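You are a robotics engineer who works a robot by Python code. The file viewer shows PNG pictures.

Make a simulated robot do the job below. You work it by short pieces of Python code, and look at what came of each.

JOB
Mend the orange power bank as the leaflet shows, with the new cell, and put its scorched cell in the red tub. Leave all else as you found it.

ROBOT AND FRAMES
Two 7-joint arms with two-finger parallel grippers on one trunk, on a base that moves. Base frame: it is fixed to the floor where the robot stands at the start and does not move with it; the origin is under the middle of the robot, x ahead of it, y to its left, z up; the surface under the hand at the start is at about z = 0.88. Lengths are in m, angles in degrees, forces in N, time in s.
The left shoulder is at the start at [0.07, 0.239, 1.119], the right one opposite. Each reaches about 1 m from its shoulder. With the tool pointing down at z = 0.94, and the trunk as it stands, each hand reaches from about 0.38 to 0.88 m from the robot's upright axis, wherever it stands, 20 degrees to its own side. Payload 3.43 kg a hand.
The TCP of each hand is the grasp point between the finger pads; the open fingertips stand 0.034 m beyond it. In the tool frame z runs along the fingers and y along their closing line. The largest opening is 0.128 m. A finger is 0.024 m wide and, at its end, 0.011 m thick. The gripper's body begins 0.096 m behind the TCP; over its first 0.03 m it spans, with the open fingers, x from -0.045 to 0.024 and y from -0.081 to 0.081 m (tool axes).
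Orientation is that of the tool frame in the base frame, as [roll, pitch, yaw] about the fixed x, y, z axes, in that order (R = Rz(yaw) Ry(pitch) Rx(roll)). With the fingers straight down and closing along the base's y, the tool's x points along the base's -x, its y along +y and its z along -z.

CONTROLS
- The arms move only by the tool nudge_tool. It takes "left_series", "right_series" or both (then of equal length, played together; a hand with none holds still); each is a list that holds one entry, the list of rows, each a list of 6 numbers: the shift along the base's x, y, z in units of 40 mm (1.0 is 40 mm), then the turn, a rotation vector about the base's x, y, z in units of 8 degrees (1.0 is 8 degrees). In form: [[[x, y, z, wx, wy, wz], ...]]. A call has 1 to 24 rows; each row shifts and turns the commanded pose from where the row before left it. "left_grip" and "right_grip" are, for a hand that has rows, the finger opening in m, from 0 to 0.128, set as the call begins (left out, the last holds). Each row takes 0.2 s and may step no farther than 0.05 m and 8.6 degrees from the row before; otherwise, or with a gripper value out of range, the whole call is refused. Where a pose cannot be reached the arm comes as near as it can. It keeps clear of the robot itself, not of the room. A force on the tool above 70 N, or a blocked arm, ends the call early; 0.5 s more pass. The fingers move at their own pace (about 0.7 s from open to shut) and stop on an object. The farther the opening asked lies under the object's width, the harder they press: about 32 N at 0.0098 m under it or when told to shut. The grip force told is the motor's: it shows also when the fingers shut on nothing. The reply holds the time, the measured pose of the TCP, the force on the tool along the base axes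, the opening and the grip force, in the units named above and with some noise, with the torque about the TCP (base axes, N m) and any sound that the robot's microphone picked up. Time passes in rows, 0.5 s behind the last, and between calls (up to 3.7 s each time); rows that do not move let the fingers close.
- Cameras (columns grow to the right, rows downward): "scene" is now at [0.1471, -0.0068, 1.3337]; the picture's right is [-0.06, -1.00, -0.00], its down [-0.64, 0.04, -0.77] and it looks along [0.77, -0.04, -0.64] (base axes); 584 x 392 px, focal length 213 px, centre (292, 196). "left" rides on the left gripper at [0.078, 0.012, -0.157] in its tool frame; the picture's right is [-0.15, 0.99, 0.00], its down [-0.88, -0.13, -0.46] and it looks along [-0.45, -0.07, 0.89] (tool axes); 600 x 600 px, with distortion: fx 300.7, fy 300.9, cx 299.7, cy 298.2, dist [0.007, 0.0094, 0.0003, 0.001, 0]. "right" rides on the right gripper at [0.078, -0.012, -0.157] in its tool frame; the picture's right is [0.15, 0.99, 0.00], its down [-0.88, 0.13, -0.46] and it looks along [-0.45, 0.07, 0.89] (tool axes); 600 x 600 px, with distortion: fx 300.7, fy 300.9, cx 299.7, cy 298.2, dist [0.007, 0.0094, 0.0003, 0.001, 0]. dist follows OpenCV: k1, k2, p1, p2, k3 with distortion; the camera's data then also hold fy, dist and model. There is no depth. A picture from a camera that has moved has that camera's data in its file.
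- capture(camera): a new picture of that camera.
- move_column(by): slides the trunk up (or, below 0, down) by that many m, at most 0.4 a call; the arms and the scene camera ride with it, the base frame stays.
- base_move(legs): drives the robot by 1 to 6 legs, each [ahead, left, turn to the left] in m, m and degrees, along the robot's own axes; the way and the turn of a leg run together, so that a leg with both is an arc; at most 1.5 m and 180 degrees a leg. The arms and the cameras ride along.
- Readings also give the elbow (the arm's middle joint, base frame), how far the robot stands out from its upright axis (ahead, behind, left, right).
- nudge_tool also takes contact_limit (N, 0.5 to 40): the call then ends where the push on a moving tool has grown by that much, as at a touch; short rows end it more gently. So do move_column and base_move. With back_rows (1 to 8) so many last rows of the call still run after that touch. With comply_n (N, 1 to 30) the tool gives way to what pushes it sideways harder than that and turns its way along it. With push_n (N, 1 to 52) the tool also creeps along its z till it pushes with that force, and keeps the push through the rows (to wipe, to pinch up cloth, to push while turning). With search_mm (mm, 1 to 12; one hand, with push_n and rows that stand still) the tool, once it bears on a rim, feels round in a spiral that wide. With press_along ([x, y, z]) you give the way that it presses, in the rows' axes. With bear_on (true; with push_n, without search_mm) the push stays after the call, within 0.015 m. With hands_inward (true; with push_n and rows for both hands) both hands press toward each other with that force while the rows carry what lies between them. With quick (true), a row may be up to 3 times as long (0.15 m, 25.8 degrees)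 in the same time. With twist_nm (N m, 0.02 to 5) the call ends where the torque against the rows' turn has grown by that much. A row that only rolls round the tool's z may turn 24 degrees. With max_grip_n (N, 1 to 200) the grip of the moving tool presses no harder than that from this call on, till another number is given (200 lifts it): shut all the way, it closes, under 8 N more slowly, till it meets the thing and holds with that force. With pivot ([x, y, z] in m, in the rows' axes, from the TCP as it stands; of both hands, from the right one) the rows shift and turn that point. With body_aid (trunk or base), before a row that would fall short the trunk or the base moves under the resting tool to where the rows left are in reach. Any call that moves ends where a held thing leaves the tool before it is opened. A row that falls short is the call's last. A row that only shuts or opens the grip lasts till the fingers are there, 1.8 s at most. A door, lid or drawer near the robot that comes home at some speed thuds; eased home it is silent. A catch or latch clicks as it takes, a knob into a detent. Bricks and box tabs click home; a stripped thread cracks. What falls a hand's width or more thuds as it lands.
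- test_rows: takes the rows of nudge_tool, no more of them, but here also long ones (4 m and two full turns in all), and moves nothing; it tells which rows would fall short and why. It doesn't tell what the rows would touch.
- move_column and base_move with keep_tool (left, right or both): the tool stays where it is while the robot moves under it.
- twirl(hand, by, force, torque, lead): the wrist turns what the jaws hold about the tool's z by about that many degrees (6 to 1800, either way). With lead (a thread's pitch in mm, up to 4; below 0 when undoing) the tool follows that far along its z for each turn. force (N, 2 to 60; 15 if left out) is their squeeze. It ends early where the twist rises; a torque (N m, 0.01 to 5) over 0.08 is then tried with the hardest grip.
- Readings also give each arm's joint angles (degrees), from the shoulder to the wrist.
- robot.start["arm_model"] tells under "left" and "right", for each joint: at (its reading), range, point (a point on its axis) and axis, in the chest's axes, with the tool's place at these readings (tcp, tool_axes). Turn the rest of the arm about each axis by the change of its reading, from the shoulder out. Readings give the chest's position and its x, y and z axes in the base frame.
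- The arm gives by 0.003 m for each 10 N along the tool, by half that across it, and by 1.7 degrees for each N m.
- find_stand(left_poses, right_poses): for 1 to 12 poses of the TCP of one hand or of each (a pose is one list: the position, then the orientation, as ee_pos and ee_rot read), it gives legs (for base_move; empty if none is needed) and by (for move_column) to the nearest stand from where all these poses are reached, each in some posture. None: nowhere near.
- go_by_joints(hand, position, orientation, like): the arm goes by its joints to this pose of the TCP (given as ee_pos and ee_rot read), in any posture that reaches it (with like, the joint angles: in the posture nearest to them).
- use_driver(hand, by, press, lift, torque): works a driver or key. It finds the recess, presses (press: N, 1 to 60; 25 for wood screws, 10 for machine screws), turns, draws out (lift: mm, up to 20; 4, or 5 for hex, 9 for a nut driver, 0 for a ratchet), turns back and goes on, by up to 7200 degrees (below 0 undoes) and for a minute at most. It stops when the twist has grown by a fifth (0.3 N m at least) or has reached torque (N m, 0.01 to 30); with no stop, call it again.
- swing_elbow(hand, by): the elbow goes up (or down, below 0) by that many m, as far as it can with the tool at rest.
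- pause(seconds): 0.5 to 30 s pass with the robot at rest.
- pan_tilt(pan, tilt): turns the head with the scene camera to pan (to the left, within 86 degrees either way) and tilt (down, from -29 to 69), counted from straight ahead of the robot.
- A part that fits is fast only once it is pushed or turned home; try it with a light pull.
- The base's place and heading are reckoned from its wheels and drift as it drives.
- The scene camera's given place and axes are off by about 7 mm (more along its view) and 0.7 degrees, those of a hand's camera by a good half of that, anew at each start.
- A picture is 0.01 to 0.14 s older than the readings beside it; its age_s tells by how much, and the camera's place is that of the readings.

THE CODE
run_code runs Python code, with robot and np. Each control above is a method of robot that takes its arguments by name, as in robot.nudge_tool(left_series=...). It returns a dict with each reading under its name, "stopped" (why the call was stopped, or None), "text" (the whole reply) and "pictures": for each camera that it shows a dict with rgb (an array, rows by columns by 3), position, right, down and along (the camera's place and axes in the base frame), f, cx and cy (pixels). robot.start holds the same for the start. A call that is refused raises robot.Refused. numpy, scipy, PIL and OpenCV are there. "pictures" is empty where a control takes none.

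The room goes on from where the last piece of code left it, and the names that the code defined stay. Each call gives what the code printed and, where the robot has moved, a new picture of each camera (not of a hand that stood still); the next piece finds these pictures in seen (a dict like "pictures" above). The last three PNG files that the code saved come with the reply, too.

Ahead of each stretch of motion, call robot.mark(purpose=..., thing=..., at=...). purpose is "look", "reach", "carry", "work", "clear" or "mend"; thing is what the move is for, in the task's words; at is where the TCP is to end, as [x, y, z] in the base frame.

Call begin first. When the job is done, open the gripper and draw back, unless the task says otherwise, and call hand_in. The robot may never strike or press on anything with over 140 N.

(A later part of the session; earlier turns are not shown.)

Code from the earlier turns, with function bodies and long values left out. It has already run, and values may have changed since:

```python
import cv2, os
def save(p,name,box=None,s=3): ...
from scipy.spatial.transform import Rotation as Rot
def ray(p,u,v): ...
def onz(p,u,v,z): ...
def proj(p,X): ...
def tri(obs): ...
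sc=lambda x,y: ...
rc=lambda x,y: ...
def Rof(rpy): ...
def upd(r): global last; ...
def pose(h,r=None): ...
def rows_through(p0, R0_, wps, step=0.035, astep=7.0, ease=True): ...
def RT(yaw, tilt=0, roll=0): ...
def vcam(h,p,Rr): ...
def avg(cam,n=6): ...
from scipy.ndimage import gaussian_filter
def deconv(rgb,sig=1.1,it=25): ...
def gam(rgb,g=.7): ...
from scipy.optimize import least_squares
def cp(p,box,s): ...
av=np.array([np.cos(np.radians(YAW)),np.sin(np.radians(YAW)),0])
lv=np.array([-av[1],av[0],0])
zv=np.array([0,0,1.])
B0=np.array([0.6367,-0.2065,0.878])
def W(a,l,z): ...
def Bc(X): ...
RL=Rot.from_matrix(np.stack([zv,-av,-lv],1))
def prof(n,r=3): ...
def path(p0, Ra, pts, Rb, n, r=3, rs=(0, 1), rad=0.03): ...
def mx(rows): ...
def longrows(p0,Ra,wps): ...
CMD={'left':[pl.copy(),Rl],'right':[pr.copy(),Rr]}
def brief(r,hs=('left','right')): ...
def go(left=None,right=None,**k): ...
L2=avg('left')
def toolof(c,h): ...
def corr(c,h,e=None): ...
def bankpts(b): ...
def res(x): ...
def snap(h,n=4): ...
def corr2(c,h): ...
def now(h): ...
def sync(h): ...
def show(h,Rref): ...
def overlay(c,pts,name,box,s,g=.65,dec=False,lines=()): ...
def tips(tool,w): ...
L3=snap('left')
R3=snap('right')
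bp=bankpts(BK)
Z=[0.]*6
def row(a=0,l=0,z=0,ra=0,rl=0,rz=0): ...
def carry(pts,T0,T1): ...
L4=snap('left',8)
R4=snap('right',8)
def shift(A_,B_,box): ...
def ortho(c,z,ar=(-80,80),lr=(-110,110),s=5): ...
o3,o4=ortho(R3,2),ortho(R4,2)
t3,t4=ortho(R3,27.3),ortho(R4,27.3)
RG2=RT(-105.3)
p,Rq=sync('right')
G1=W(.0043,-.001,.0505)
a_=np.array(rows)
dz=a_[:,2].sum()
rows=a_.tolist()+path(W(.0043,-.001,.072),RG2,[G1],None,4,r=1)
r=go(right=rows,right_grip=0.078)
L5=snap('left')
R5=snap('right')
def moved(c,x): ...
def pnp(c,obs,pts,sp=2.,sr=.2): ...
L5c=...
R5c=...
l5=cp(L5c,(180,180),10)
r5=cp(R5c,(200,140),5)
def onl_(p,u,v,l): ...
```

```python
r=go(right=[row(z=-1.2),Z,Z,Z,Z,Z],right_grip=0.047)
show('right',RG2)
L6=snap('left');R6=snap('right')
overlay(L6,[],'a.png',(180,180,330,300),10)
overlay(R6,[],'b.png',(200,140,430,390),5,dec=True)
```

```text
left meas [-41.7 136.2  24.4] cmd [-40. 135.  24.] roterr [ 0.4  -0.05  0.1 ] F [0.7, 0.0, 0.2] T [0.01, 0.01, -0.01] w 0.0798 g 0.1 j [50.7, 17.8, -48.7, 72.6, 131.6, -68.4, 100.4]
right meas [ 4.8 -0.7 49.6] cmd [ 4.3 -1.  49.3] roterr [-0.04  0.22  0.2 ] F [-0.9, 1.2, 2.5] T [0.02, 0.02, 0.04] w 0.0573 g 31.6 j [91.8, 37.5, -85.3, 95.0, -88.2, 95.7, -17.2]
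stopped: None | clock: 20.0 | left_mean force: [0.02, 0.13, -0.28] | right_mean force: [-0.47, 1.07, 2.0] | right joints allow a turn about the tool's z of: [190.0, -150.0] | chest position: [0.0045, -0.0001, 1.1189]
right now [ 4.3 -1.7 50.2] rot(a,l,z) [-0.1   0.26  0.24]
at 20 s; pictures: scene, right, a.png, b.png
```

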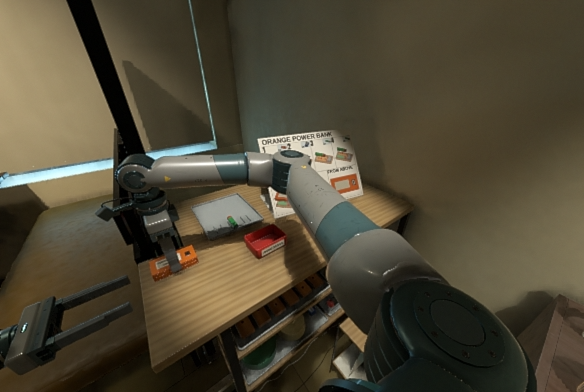

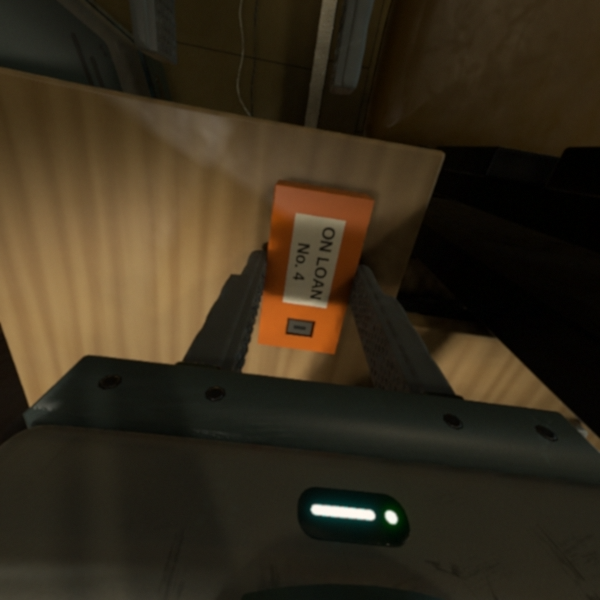

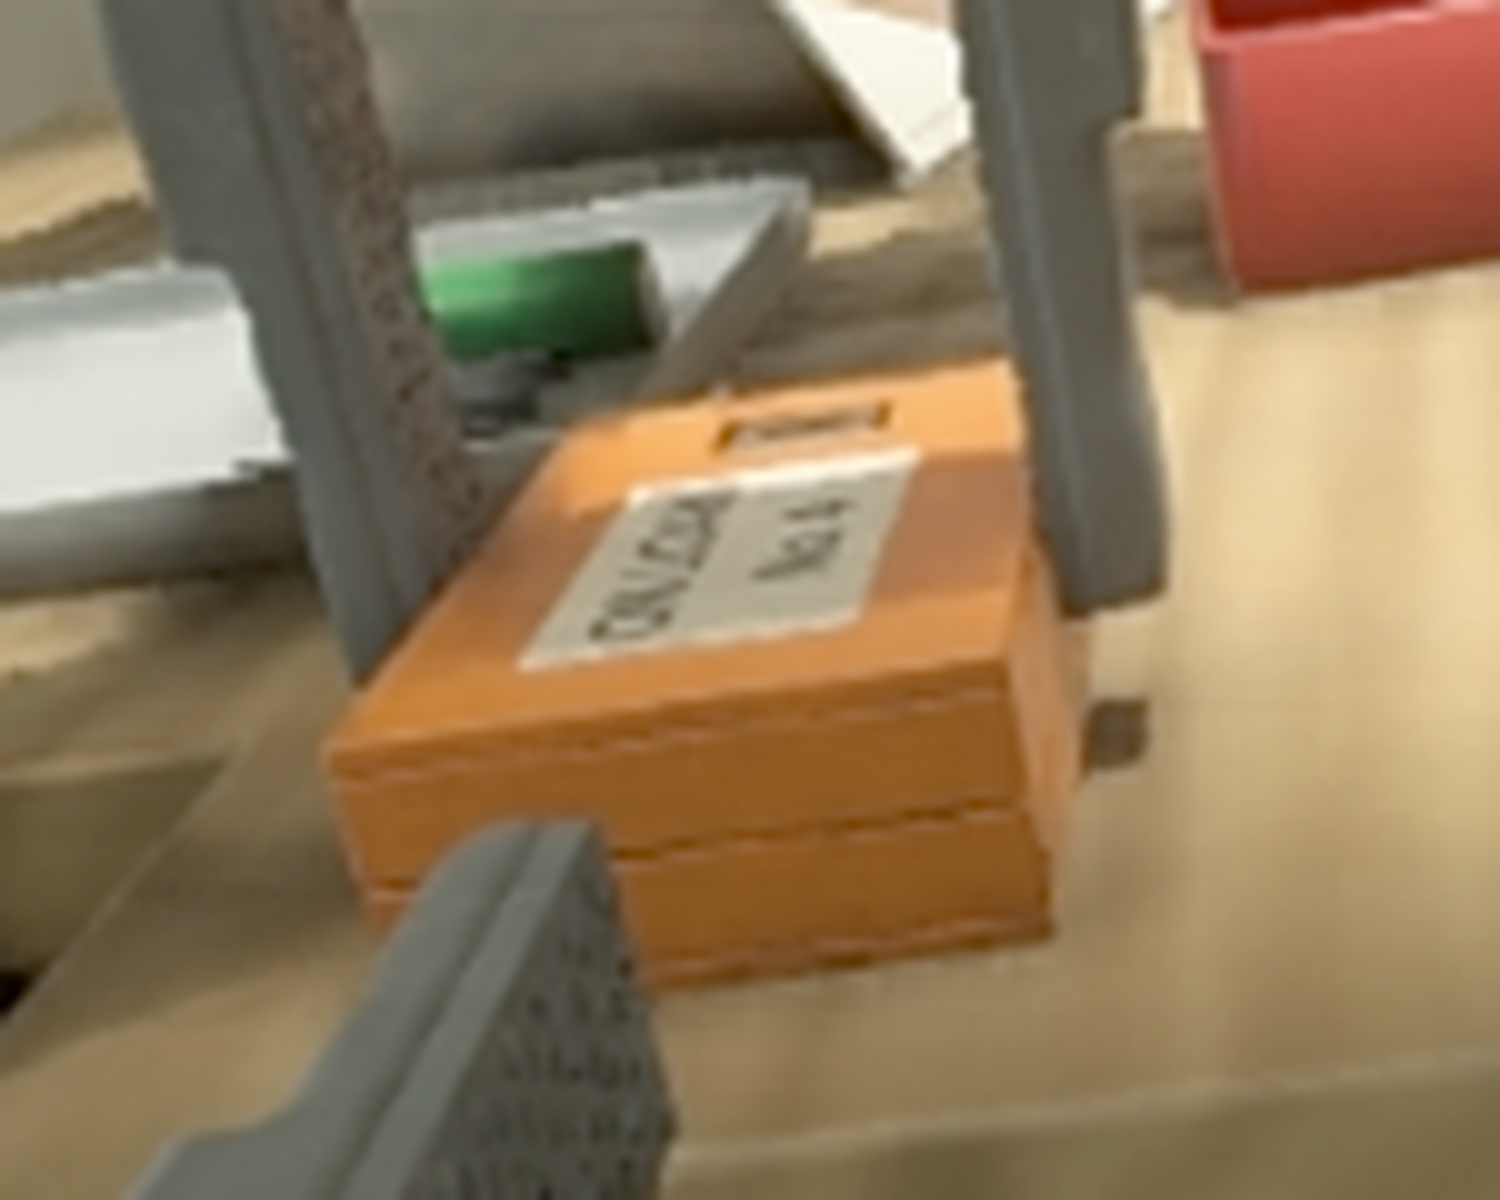

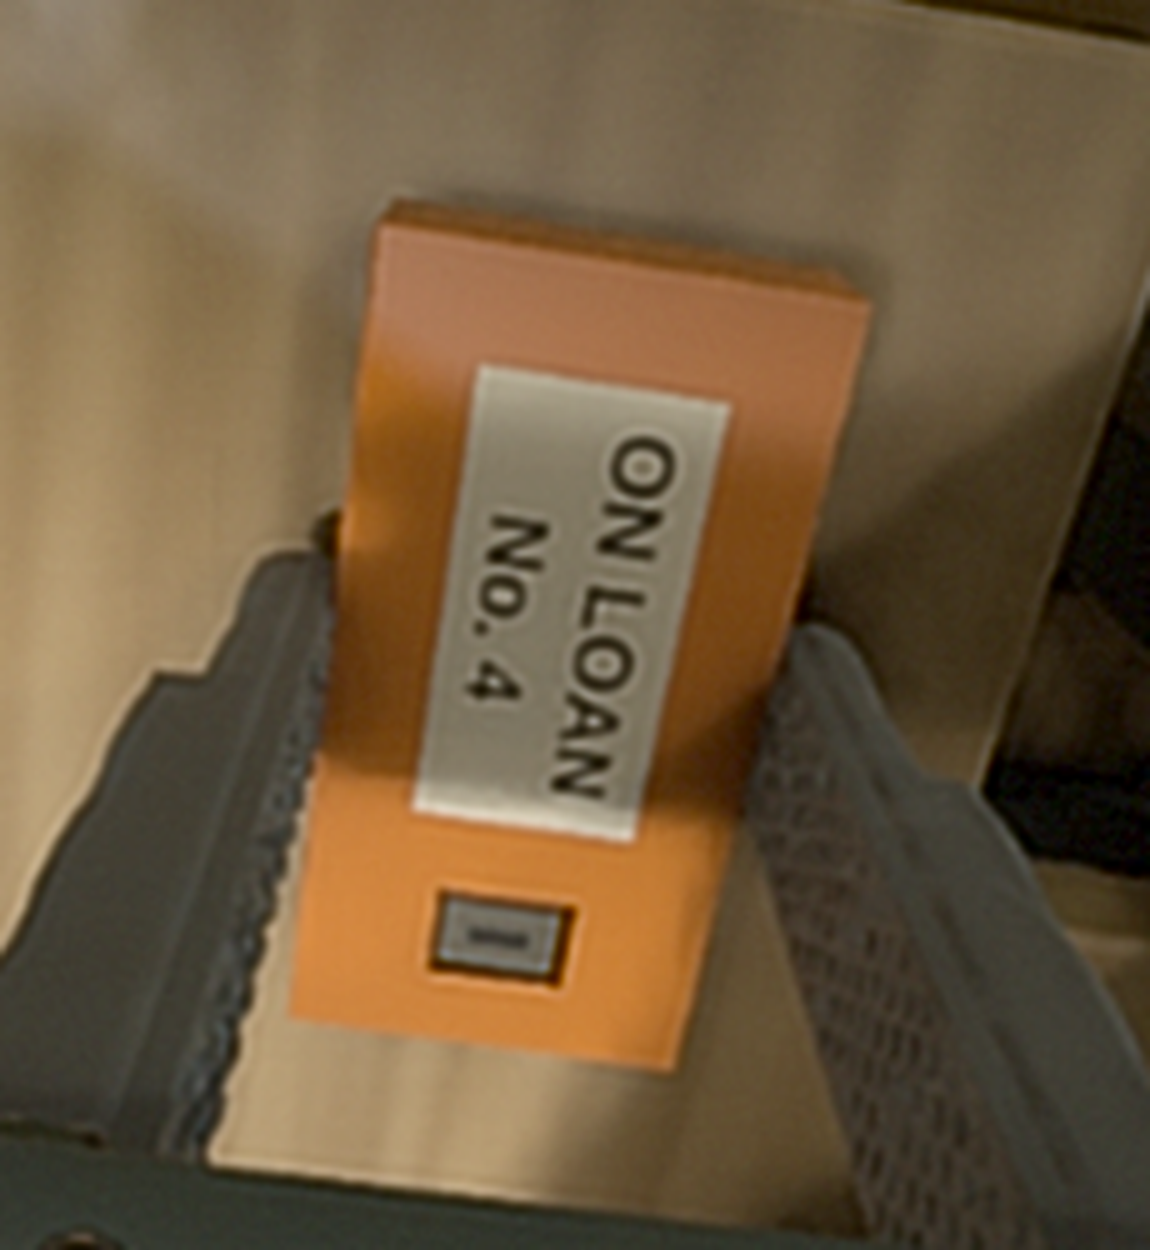

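```python
robot.mark(purpose="work", thing="orange power bank's lid", at=W(.0043,-.001,.06).round(4).tolist())
r=go(right=[row(z=2.2),row(z=2.2),Z,Z,Z,Z])
show('right',RG2)
L7=snap('left');R7=snap('right')
overlay(L7,[],'a.png',(180,180,330,300),10)
overlay(R7,[],'b.png',(200,140,430,390),5,dec=True)
```

```text
left meas [-41.4 136.   24.3] cmd [-40. 135.  24.] roterr [ 0.5  -0.06  0.2 ] F [0.1, -0.2, -0.1] T [-0.02, 0.03, 0.01] w 0.0798 g 0.1 j [50.7, 17.8, -48.7, 72.6, 131.6, -68.4, 100.5]
right meas [ 4.8 -2.5 52.7] cmd [ 4.3 -1.  53.7] roterr [-0.04  0.22  0.2 ] F [0.3, -0.4, -1.1] T [0.01, -0.02, 0.0] w 0.0573 g 31.5 j [92.0, 37.4, -85.2, 94.9, -88.0, 96.0, -17.2]
stopped: None | clock: 21.3 | left_mean force: [0.16, 0.02, -0.12] | right_mean force: [0.17, 0.11, -1.5] | right joints allow a turn about the tool's z of: [190.0, -150.0] | chest position: [0.005, -0.0003, 1.1189]
right now [ 6.3 -1.4 53.9] rot(a,l,z) [-0.16  0.21  0.09]
at 21 s; pictures: scene, a.png, b.png
```

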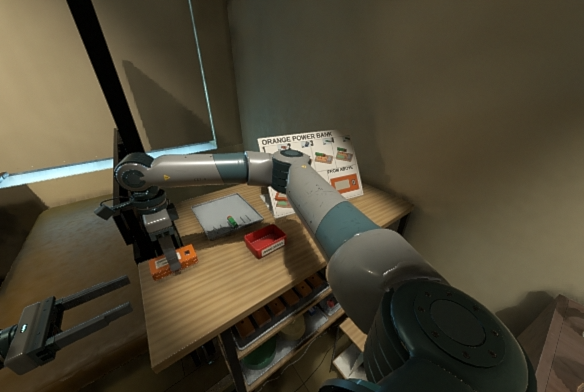

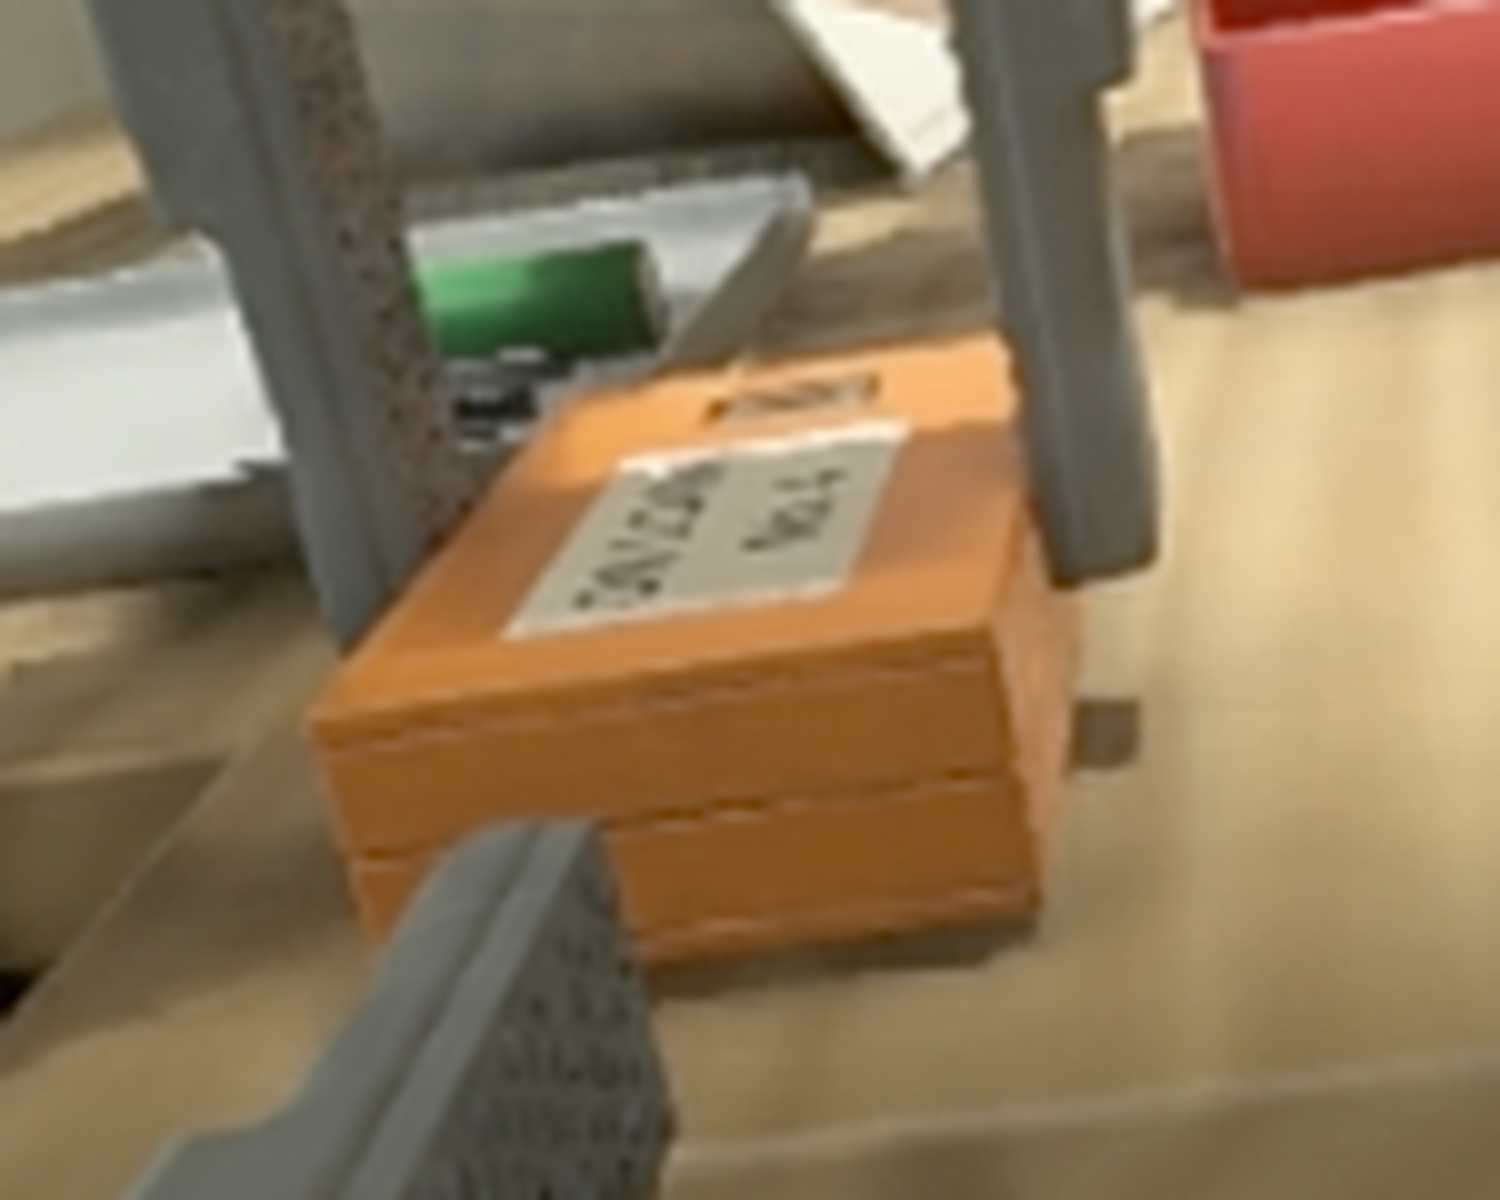

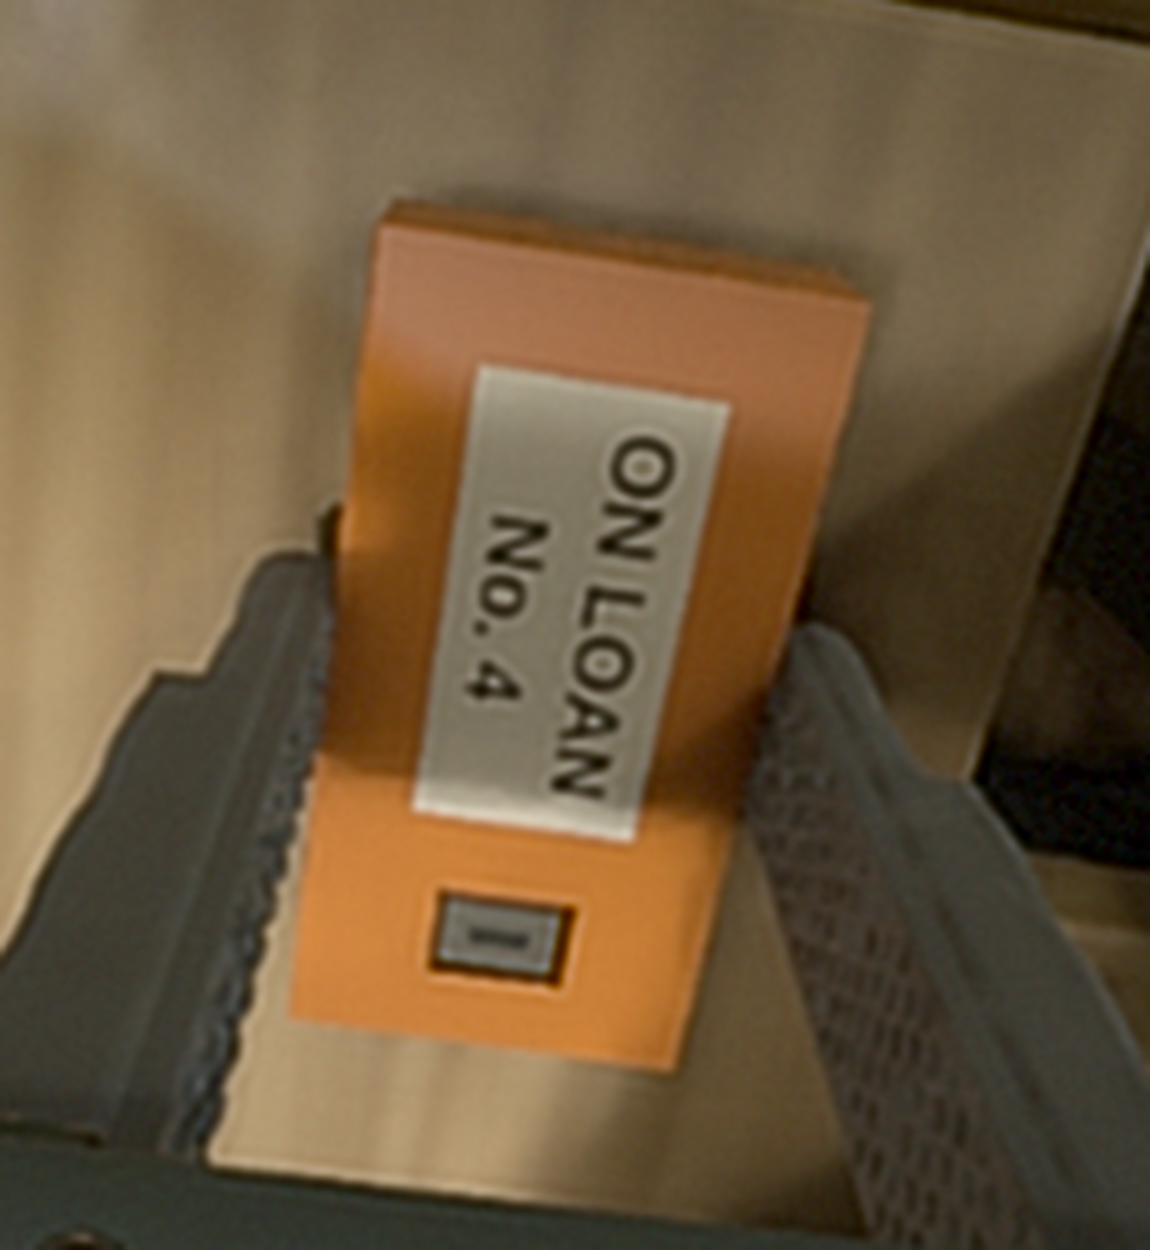

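```python
def lin(n,a=0,l=0,z=0,ra=0,rl=0,rz=0,r=2):
    f=np.diff(prof(n,r));return [row(a*t,l*t,z*t,ra*t,rl*t,rz*t) for t in f]
robot.mark(purpose="carry", thing="orange power bank", at=W(-.041,-.001,.075).round(4).tolist())
p,Rq=CMD['right']
rr=path(p,Rq,[p+av*-.008+zv*.018,p+av*-.046+zv*.0213],None,7,r=2)
r=go(right=rr,left=lin(7,l=-36,ra=-.4,rz=-.2))
show('right',RG2);show('left',RL)
L8=snap('left');R8=snap('right')
TB=R5c['tool']
b8=carry(bp,TB,R8['tool'])
overlay(L8,list(b8.values())+tips(L8['tool'],.082),'a.png',(210,170,400,320),8)
overlay(R8,list(b8.values())+tips(L8['tool'],.082),'b.png',(200,80,460,390),4,dec=True)
```

```text
left meas [-41.2 100.1  23.6] cmd [-40.  99.  24.] roterr [ 0.3  -0.06  0.3 ] F [-0.2, 1.0, 0.0] T [0.03, 0.03, 0.0] w 0.0798 g 0.1 j [50.2, 14.9, -49.4, 73.3, 130.0, -65.6, 101.1]
right meas [-42.   -1.4  74.6] cmd [-41.7  -1.   75. ] roterr [-0.04  0.22  0.2 ] F [0.1, 0.1, -2.6] T [-0.04, -0.04, 0.01] w 0.0573 g 31.5 j [93.6, 39.2, -83.7, 103.8, -85.3, 97.7, -9.7]
stopped: None | clock: 23.2 | left joints allow a turn about the tool's z of: [280.0, -90.0] | right joints allow a turn about the tool's z of: [180.0, -160.0] | chest position: [0.0048, -0.0005, 1.1189]
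right now [-41.4  -3.7  75.2] rot(a,l,z) [-0.11  0.33  0.08]
left now [-41.5  98.7  23.1] rot(a,l,z) [-0.21  0.15  0.12]
at 23 s; pictures: scene, right, left, a.png, b.png
```

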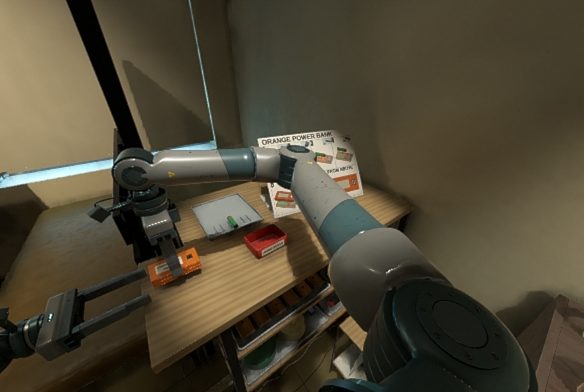

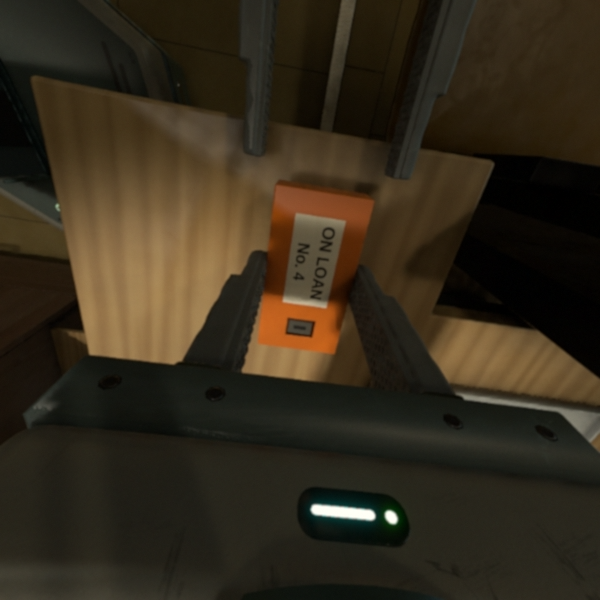

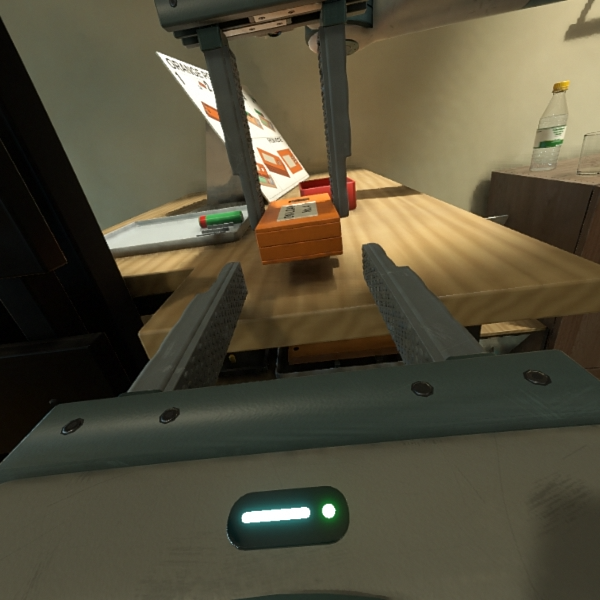

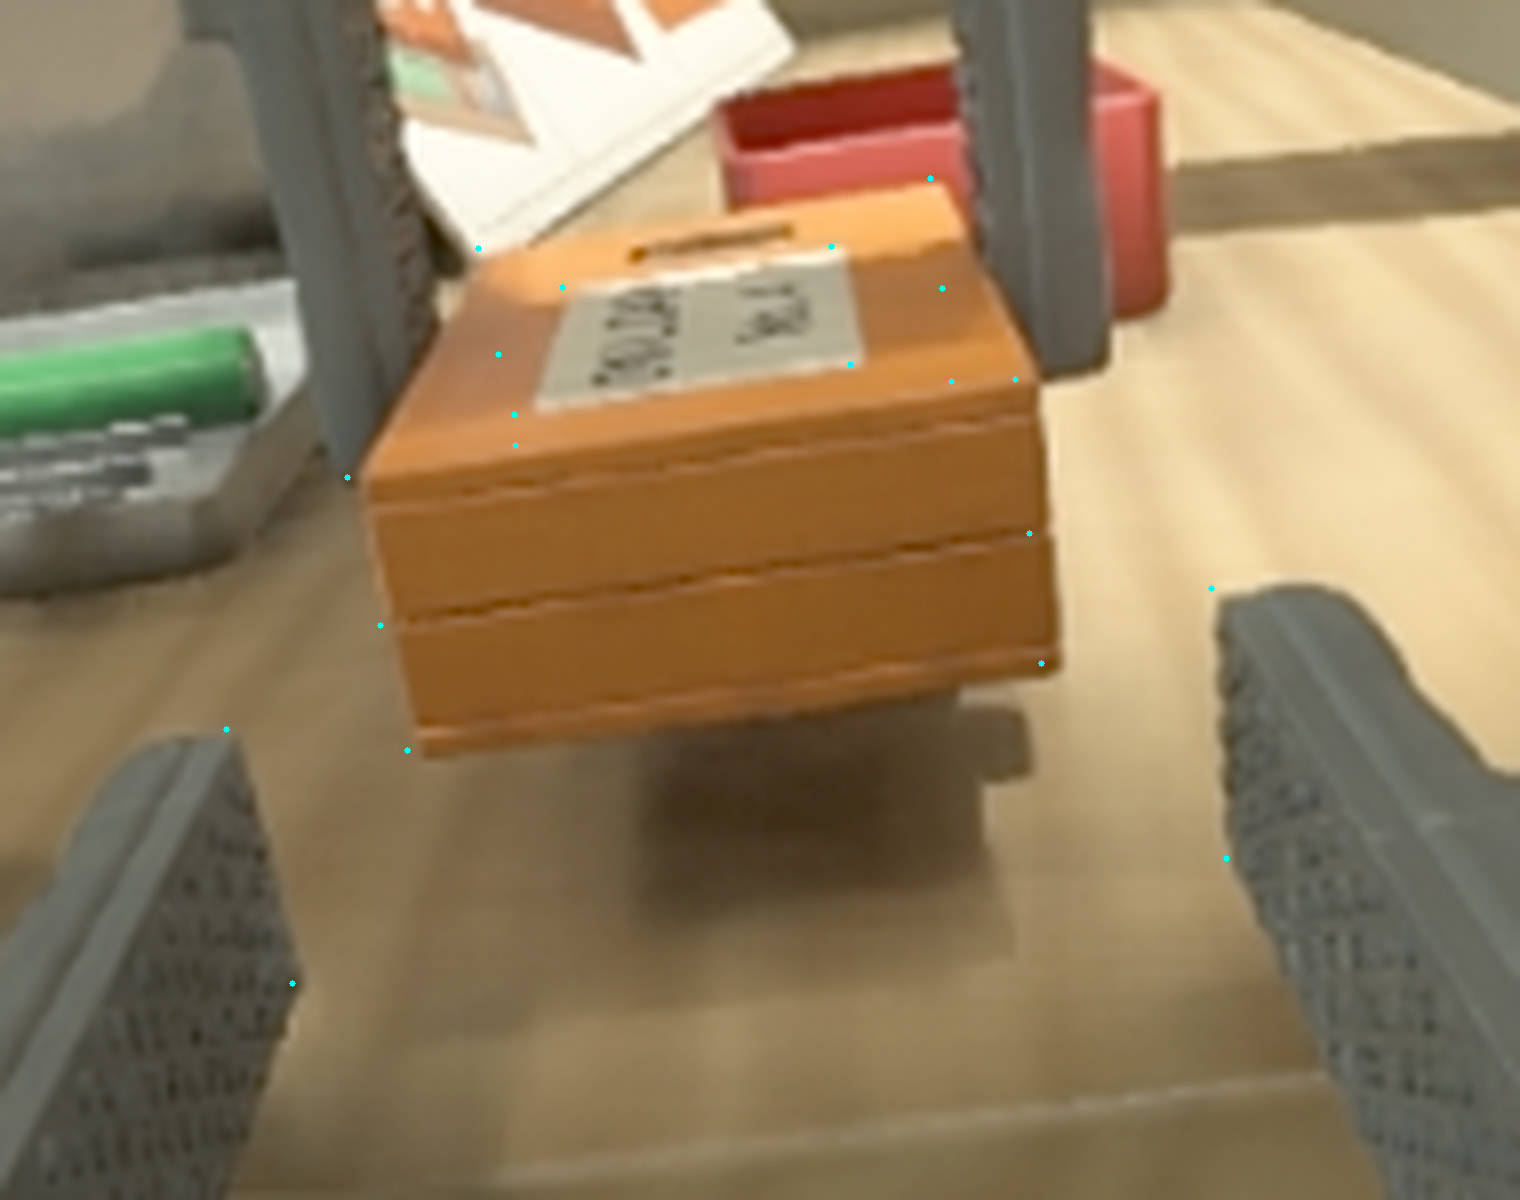

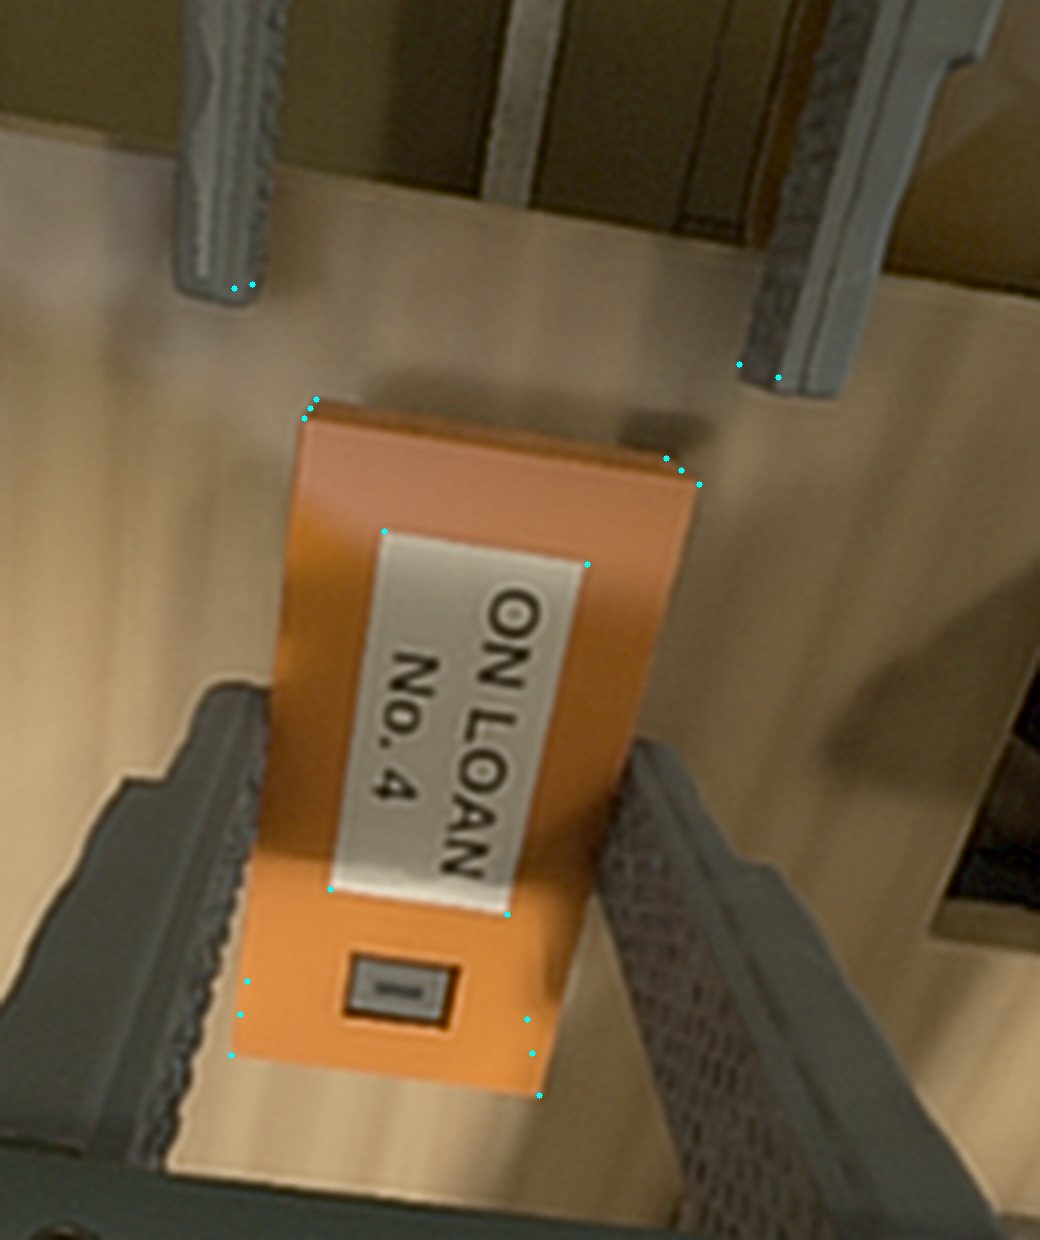

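```python
l8=cp(L8,(210,170),8)
L8c=pnp(L8,dict(NL=l8(1036,381),FL=l8(361,476),NR=l8(942,181),FR=l8(488,253),bNL=l8(1062,670),bFL=l8(422,758),lNL=l8(864,363),lFL=l8(535,413),lNR=l8(846,247),lFR=l8(572,290),sNL=l8(1050,531),sFL=l8(395,623)),b8)
def inb(X,pts):
    o_=(pts['bNL']+pts['bFR'])/2;ea=pts['bFL']-pts['bNL'];el=pts['bNL']-pts['bNR'];ea/=np.linalg.norm(ea);el/=np.linalg.norm(el)
    X=np.array(X)-o_;return np.round(np.array([X@ea,X@el,X@np.cross(ea,el)])*1000,1)
tl=L8c['tool']
print('left tcp in bank',inb(tl[0],b8),'100 ahead',inb(tl[0]+tl[1].apply([0,0,.1]),b8),[inb(x,b8) for x in tips(tl,.082)])
l8=cp(L8c,(210,170),8);r8=cp(R8,(200,80),4)
for a,b in((l8(1217,598),r8(232,304)),(l8(236,735),r8(778,394)),(l8(303,985),r8(738,380)),(l8(1230,865),r8(254,300))):
    X,e_=tri([a,b]);print(inb(X,b8),np.round(e_,4))
print('right tips',[inb(x,b8) for x in tips(R8['tool'],.0573)])
print(robot.test_rows(left_series=[lin(8,l=-88)],left_grip=0.047)['text'])
```

```text
pnp [ 1.8 -1.3 -0.7] [-0.17  0.04 -0.08] rms px 0.3
left tcp in bank [  0.5 102.3  -2.8] 100 ahead [ 1.3  2.3 -2.4] [array([-40.2,  68. ,   9.4]), array([41.8, 68.6,  9.2]), array([-40.2,  67.9, -14.6]), array([ 41.8,  68.5, -14.8])]
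[-41.4  67.1   8.2] [0.0007 0.0007]
[41.3 67.8  8.3] [0.0001 0.0001]
[ 41.   67.7 -15.4] [0.0001 0.0001]
[-41.   67.  -15.7] [0.0004 0.0004]
right tips [array([28.2, 13.4, 15.1]), array([-29.1,  13.2,  15.4]), array([ 28.3, -10.6,  15.1]), array([-29. , -10.8,  15.3])]
every row is in reach
at 23 s; pictures: scene
```

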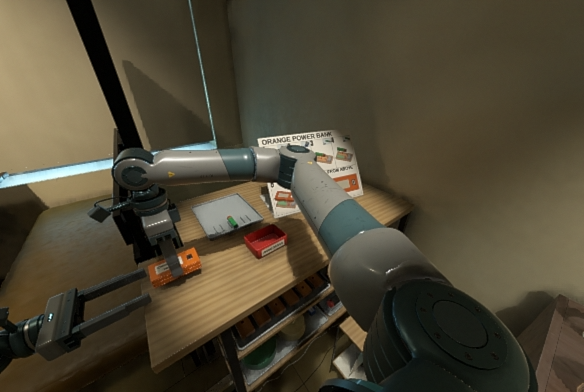

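```python
robot.mark(purpose="reach", thing="orange power bank's lower shell", at=W(-.0415,.012,.0245).round(4).tolist())
r=go(left=lin(9,a=-.6,l=-87,z=1.0),left_grip=0.072)
show('right',RG2);show('left',RL)
L9=snap('left');R9=snap('right')
b9=carry(bp,TB,R9['tool'])
overlay(L9,list(b9.values()),'a.png',(180,150,440,400),6)
overlay(R9,list(b9.values())+tips(L9['tool'],.074),'b.png',(200,80,460,390),4,dec=True)
```

```text
left meas [-42.5  14.7  22.6] cmd [-40.6  12.   25. ] roterr [0.26 0.05 0.3 ] F [0.2, 0.2, -0.6] T [0.01, 0.0, -0.02] w 0.0713 g 0.2 j [49.9, 8.2, -52.2, 73.9, 125.4, -59.0, 103.5]
right meas [-41.7  -1.6  74.5] cmd [-41.7  -1.   75. ] roterr [-0.04  0.22  0.2 ] F [0.9, 0.1, -1.8] T [-0.04, -0.03, -0.02] w 0.0573 g 31.8 j [93.6, 39.2, -83.7, 103.8, -85.3, 97.7, -9.8]
stopped: None | clock: 25.9 | left joints allow a turn about the tool's z of: [280.0, -90.0] | chest position: [0.0054, -0.0011, 1.1189]
right now [-41.1  -4.   75.1] rot(a,l,z) [-0.1   0.33  0.07]
left now [-42.5  13.9  22.7] rot(a,l,z) [-0.14  0.25  0.11]
at 26 s; pictures: scene, left, a.png, b.png
```

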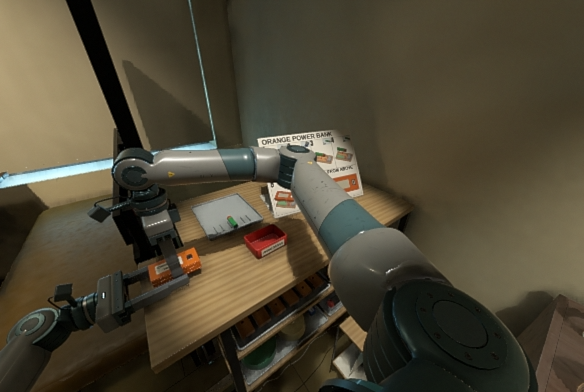

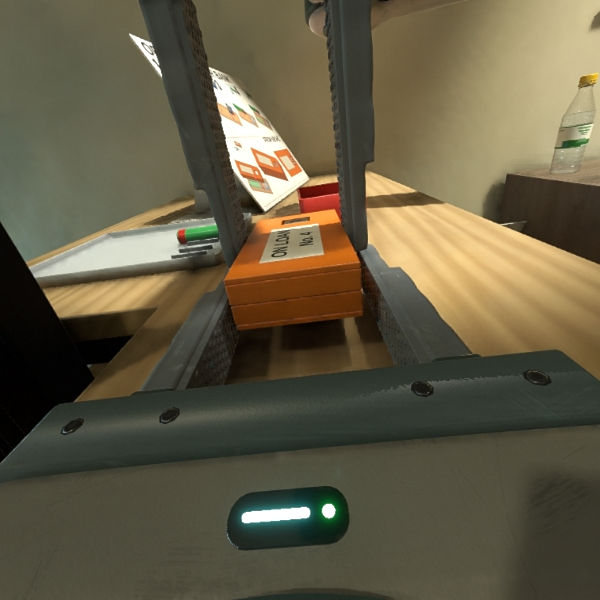

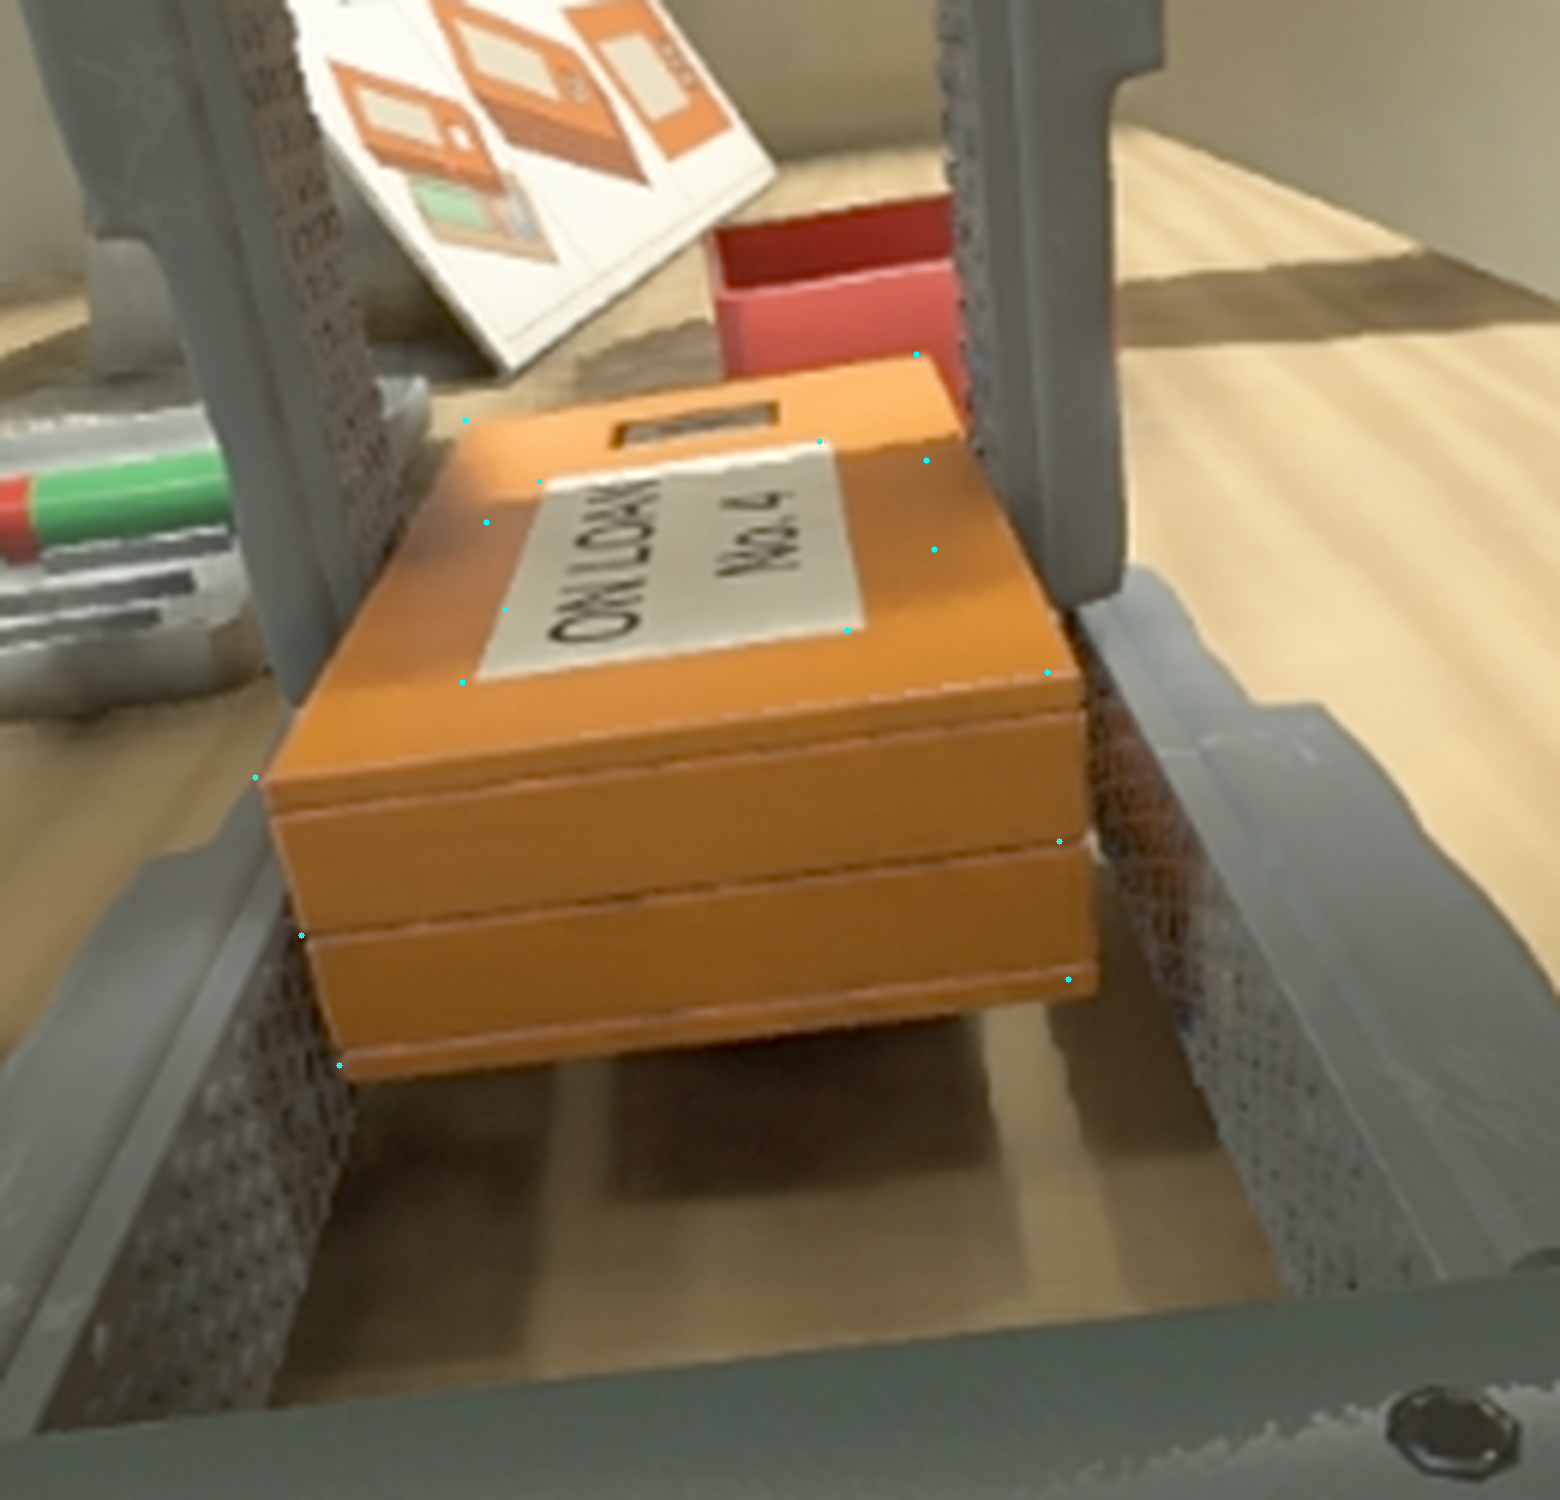

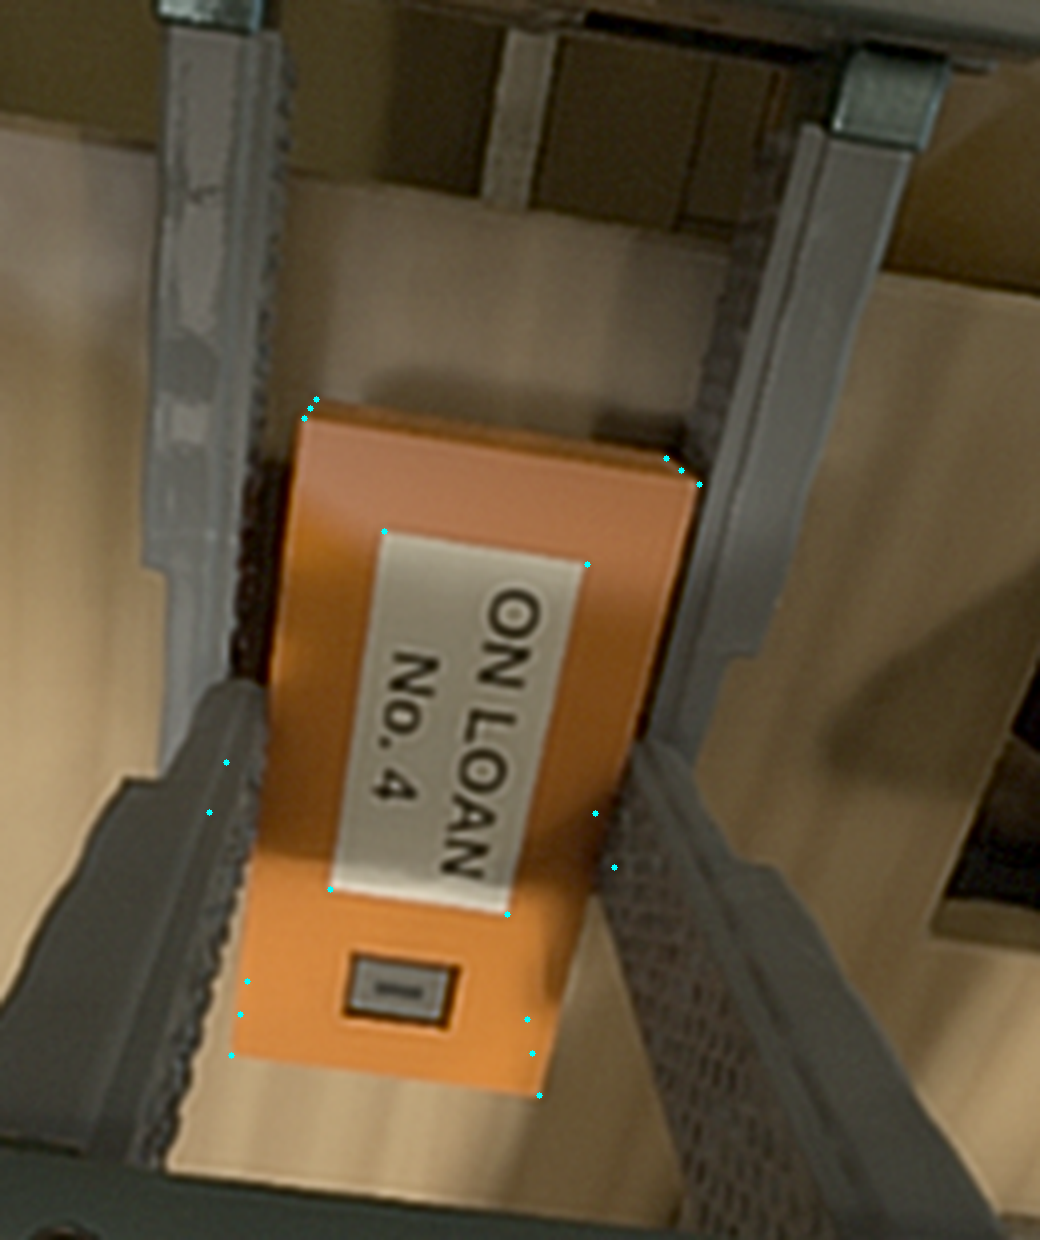

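```python
l9=cp(L9,(180,150),6)
L9c=pnp(L9,dict(NL=l9(1079,671),FL=l9(260,781),NR=l9(927,353),FR=l9(474,421),bNL=l9(1099,992),bFL=l9(343,1086),lNL=l9(865,629),lFL=l9(475,681),lNR=l9(832,439),lFR=l9(547,480),sNL=l9(1090,839),sFL=l9(304,942)),b9)
tl=L9c['tool']
print('left tcp in bank',inb(tl[0],b9),[inb(x,b9) for x in tips(tl,.0713)],inb(tl[0]+tl[1].apply([.012,0,-.04]),b9))
def ona_(c,u,v,a,pts):
    o_,d=ray(c,u,v);p0=inb(o_,pts);p1=inb(o_+d,pts);return p0+(p1-p0)*(a-p0[0])/(p1[0]-p0[0])
l9=cp(L9c,(180,150),6);ca=inb(tl[0],b9)[0]
for q in((1440,1278),(1170,790),(1078,625)):print('near pad top edge',ona_(*l9(*q),ca-36.8,b9).round(1))
for q in((35,1435),(290,925)):print('far pad top edge',ona_(*l9(*q),ca+36.8,b9).round(1))
```

```text
pnp [ 1.7 -3.8 -2. ] [-0.33 -0.04 -0.11] rms px 0.46
left tcp in bank [-0.2 15.  -4.2] [array([-35.6, -19.2,   8. ]), array([ 35.7, -18.6,   7.9]), array([-35.6, -19.3, -16. ]), array([ 35.7, -18.8, -16.1])] [-0.5 55.1  7.6]
near pad top edge [-37.  103.   11.1]
near pad top edge [-37.   41.9   8.9]
near pad top edge [-37.   -2.3   7.2]
far pad top edge [36.6 96.6  5. ]
far pad top edge [36.6 35.3  3.7]
at 26 s; pictures: none, as the robot has not moved
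```

```python
r=go(left=[row(z=2.0,rz=-.3)])
r=go(left=[Z,Z,Z,Z],left_grip=0.046)
L10=snap('left');R10=snap('right')
b10=carry(bp,TB,R10['tool'])
overlay(L10,[],'a.png',(180,150,440,400),6)
overlay(R10,list(b10.values()),'b.png',(200,80,460,390),4,dec=True)
```

```text
left meas [-42.1  13.4  27.2] cmd [-40.6  12.   27. ] roterr [ 0.35 -0.01 -0.  ] F [0.0, 0.0, -0.3] T [0.02, 0.01, -0.01] w 0.0713 g 0.0 j [50.2, 8.1, -52.2, 73.7, 125.6, -59.5, 103.6]
right meas [-41.7  -1.6  74.5] cmd [-41.7  -1.   75. ] roterr [-0.04  0.22  0.2 ] F [0.6, -0.2, -1.3] T [-0.02, 0.04, 0.05] w 0.0573 g 32.3 j [93.6, 39.2, -83.7, 103.8, -85.3, 97.7, -9.8]
stopped: None | clock: 26.5 | left joints allow a turn about the tool's z of: [280.0, -90.0] | chest position: [0.0054, -0.0012, 1.1189]
left meas [-41.7  13.7  27.6] cmd [-40.6  12.   27. ] roterr [0.39 0.09 0.1 ] F [2.3, -0.8, -0.1] T [0.03, 0.05, 0.05] w 0.0576 g 32.4 j [50.3, 8.1, -52.2, 73.7, 125.6, -59.4, 103.8]
right meas [-42.4  -1.3  74.5] cmd [-41.7  -1.   75. ] roterr [0.01 0.41 0.3 ] F [-1.8, 0.8, -0.9] T [0.05, 0.07, 0.04] w 0.0573 g 31.6 j [93.5, 39.1, -83.7, 103.8, -85.1, 97.7, -9.8]
stopped: None | clock: 27.6 | left_mean force: [1.85, -0.99, -0.05] | right_mean force: [-2.05, 0.94, -1.22] | left joints allow a turn about the tool's z of: [280.0, -90.0] | chest position: [0.0054, -0.0011, 1.1189]
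at 28 s; pictures: scene, left, a.png, b.png
```

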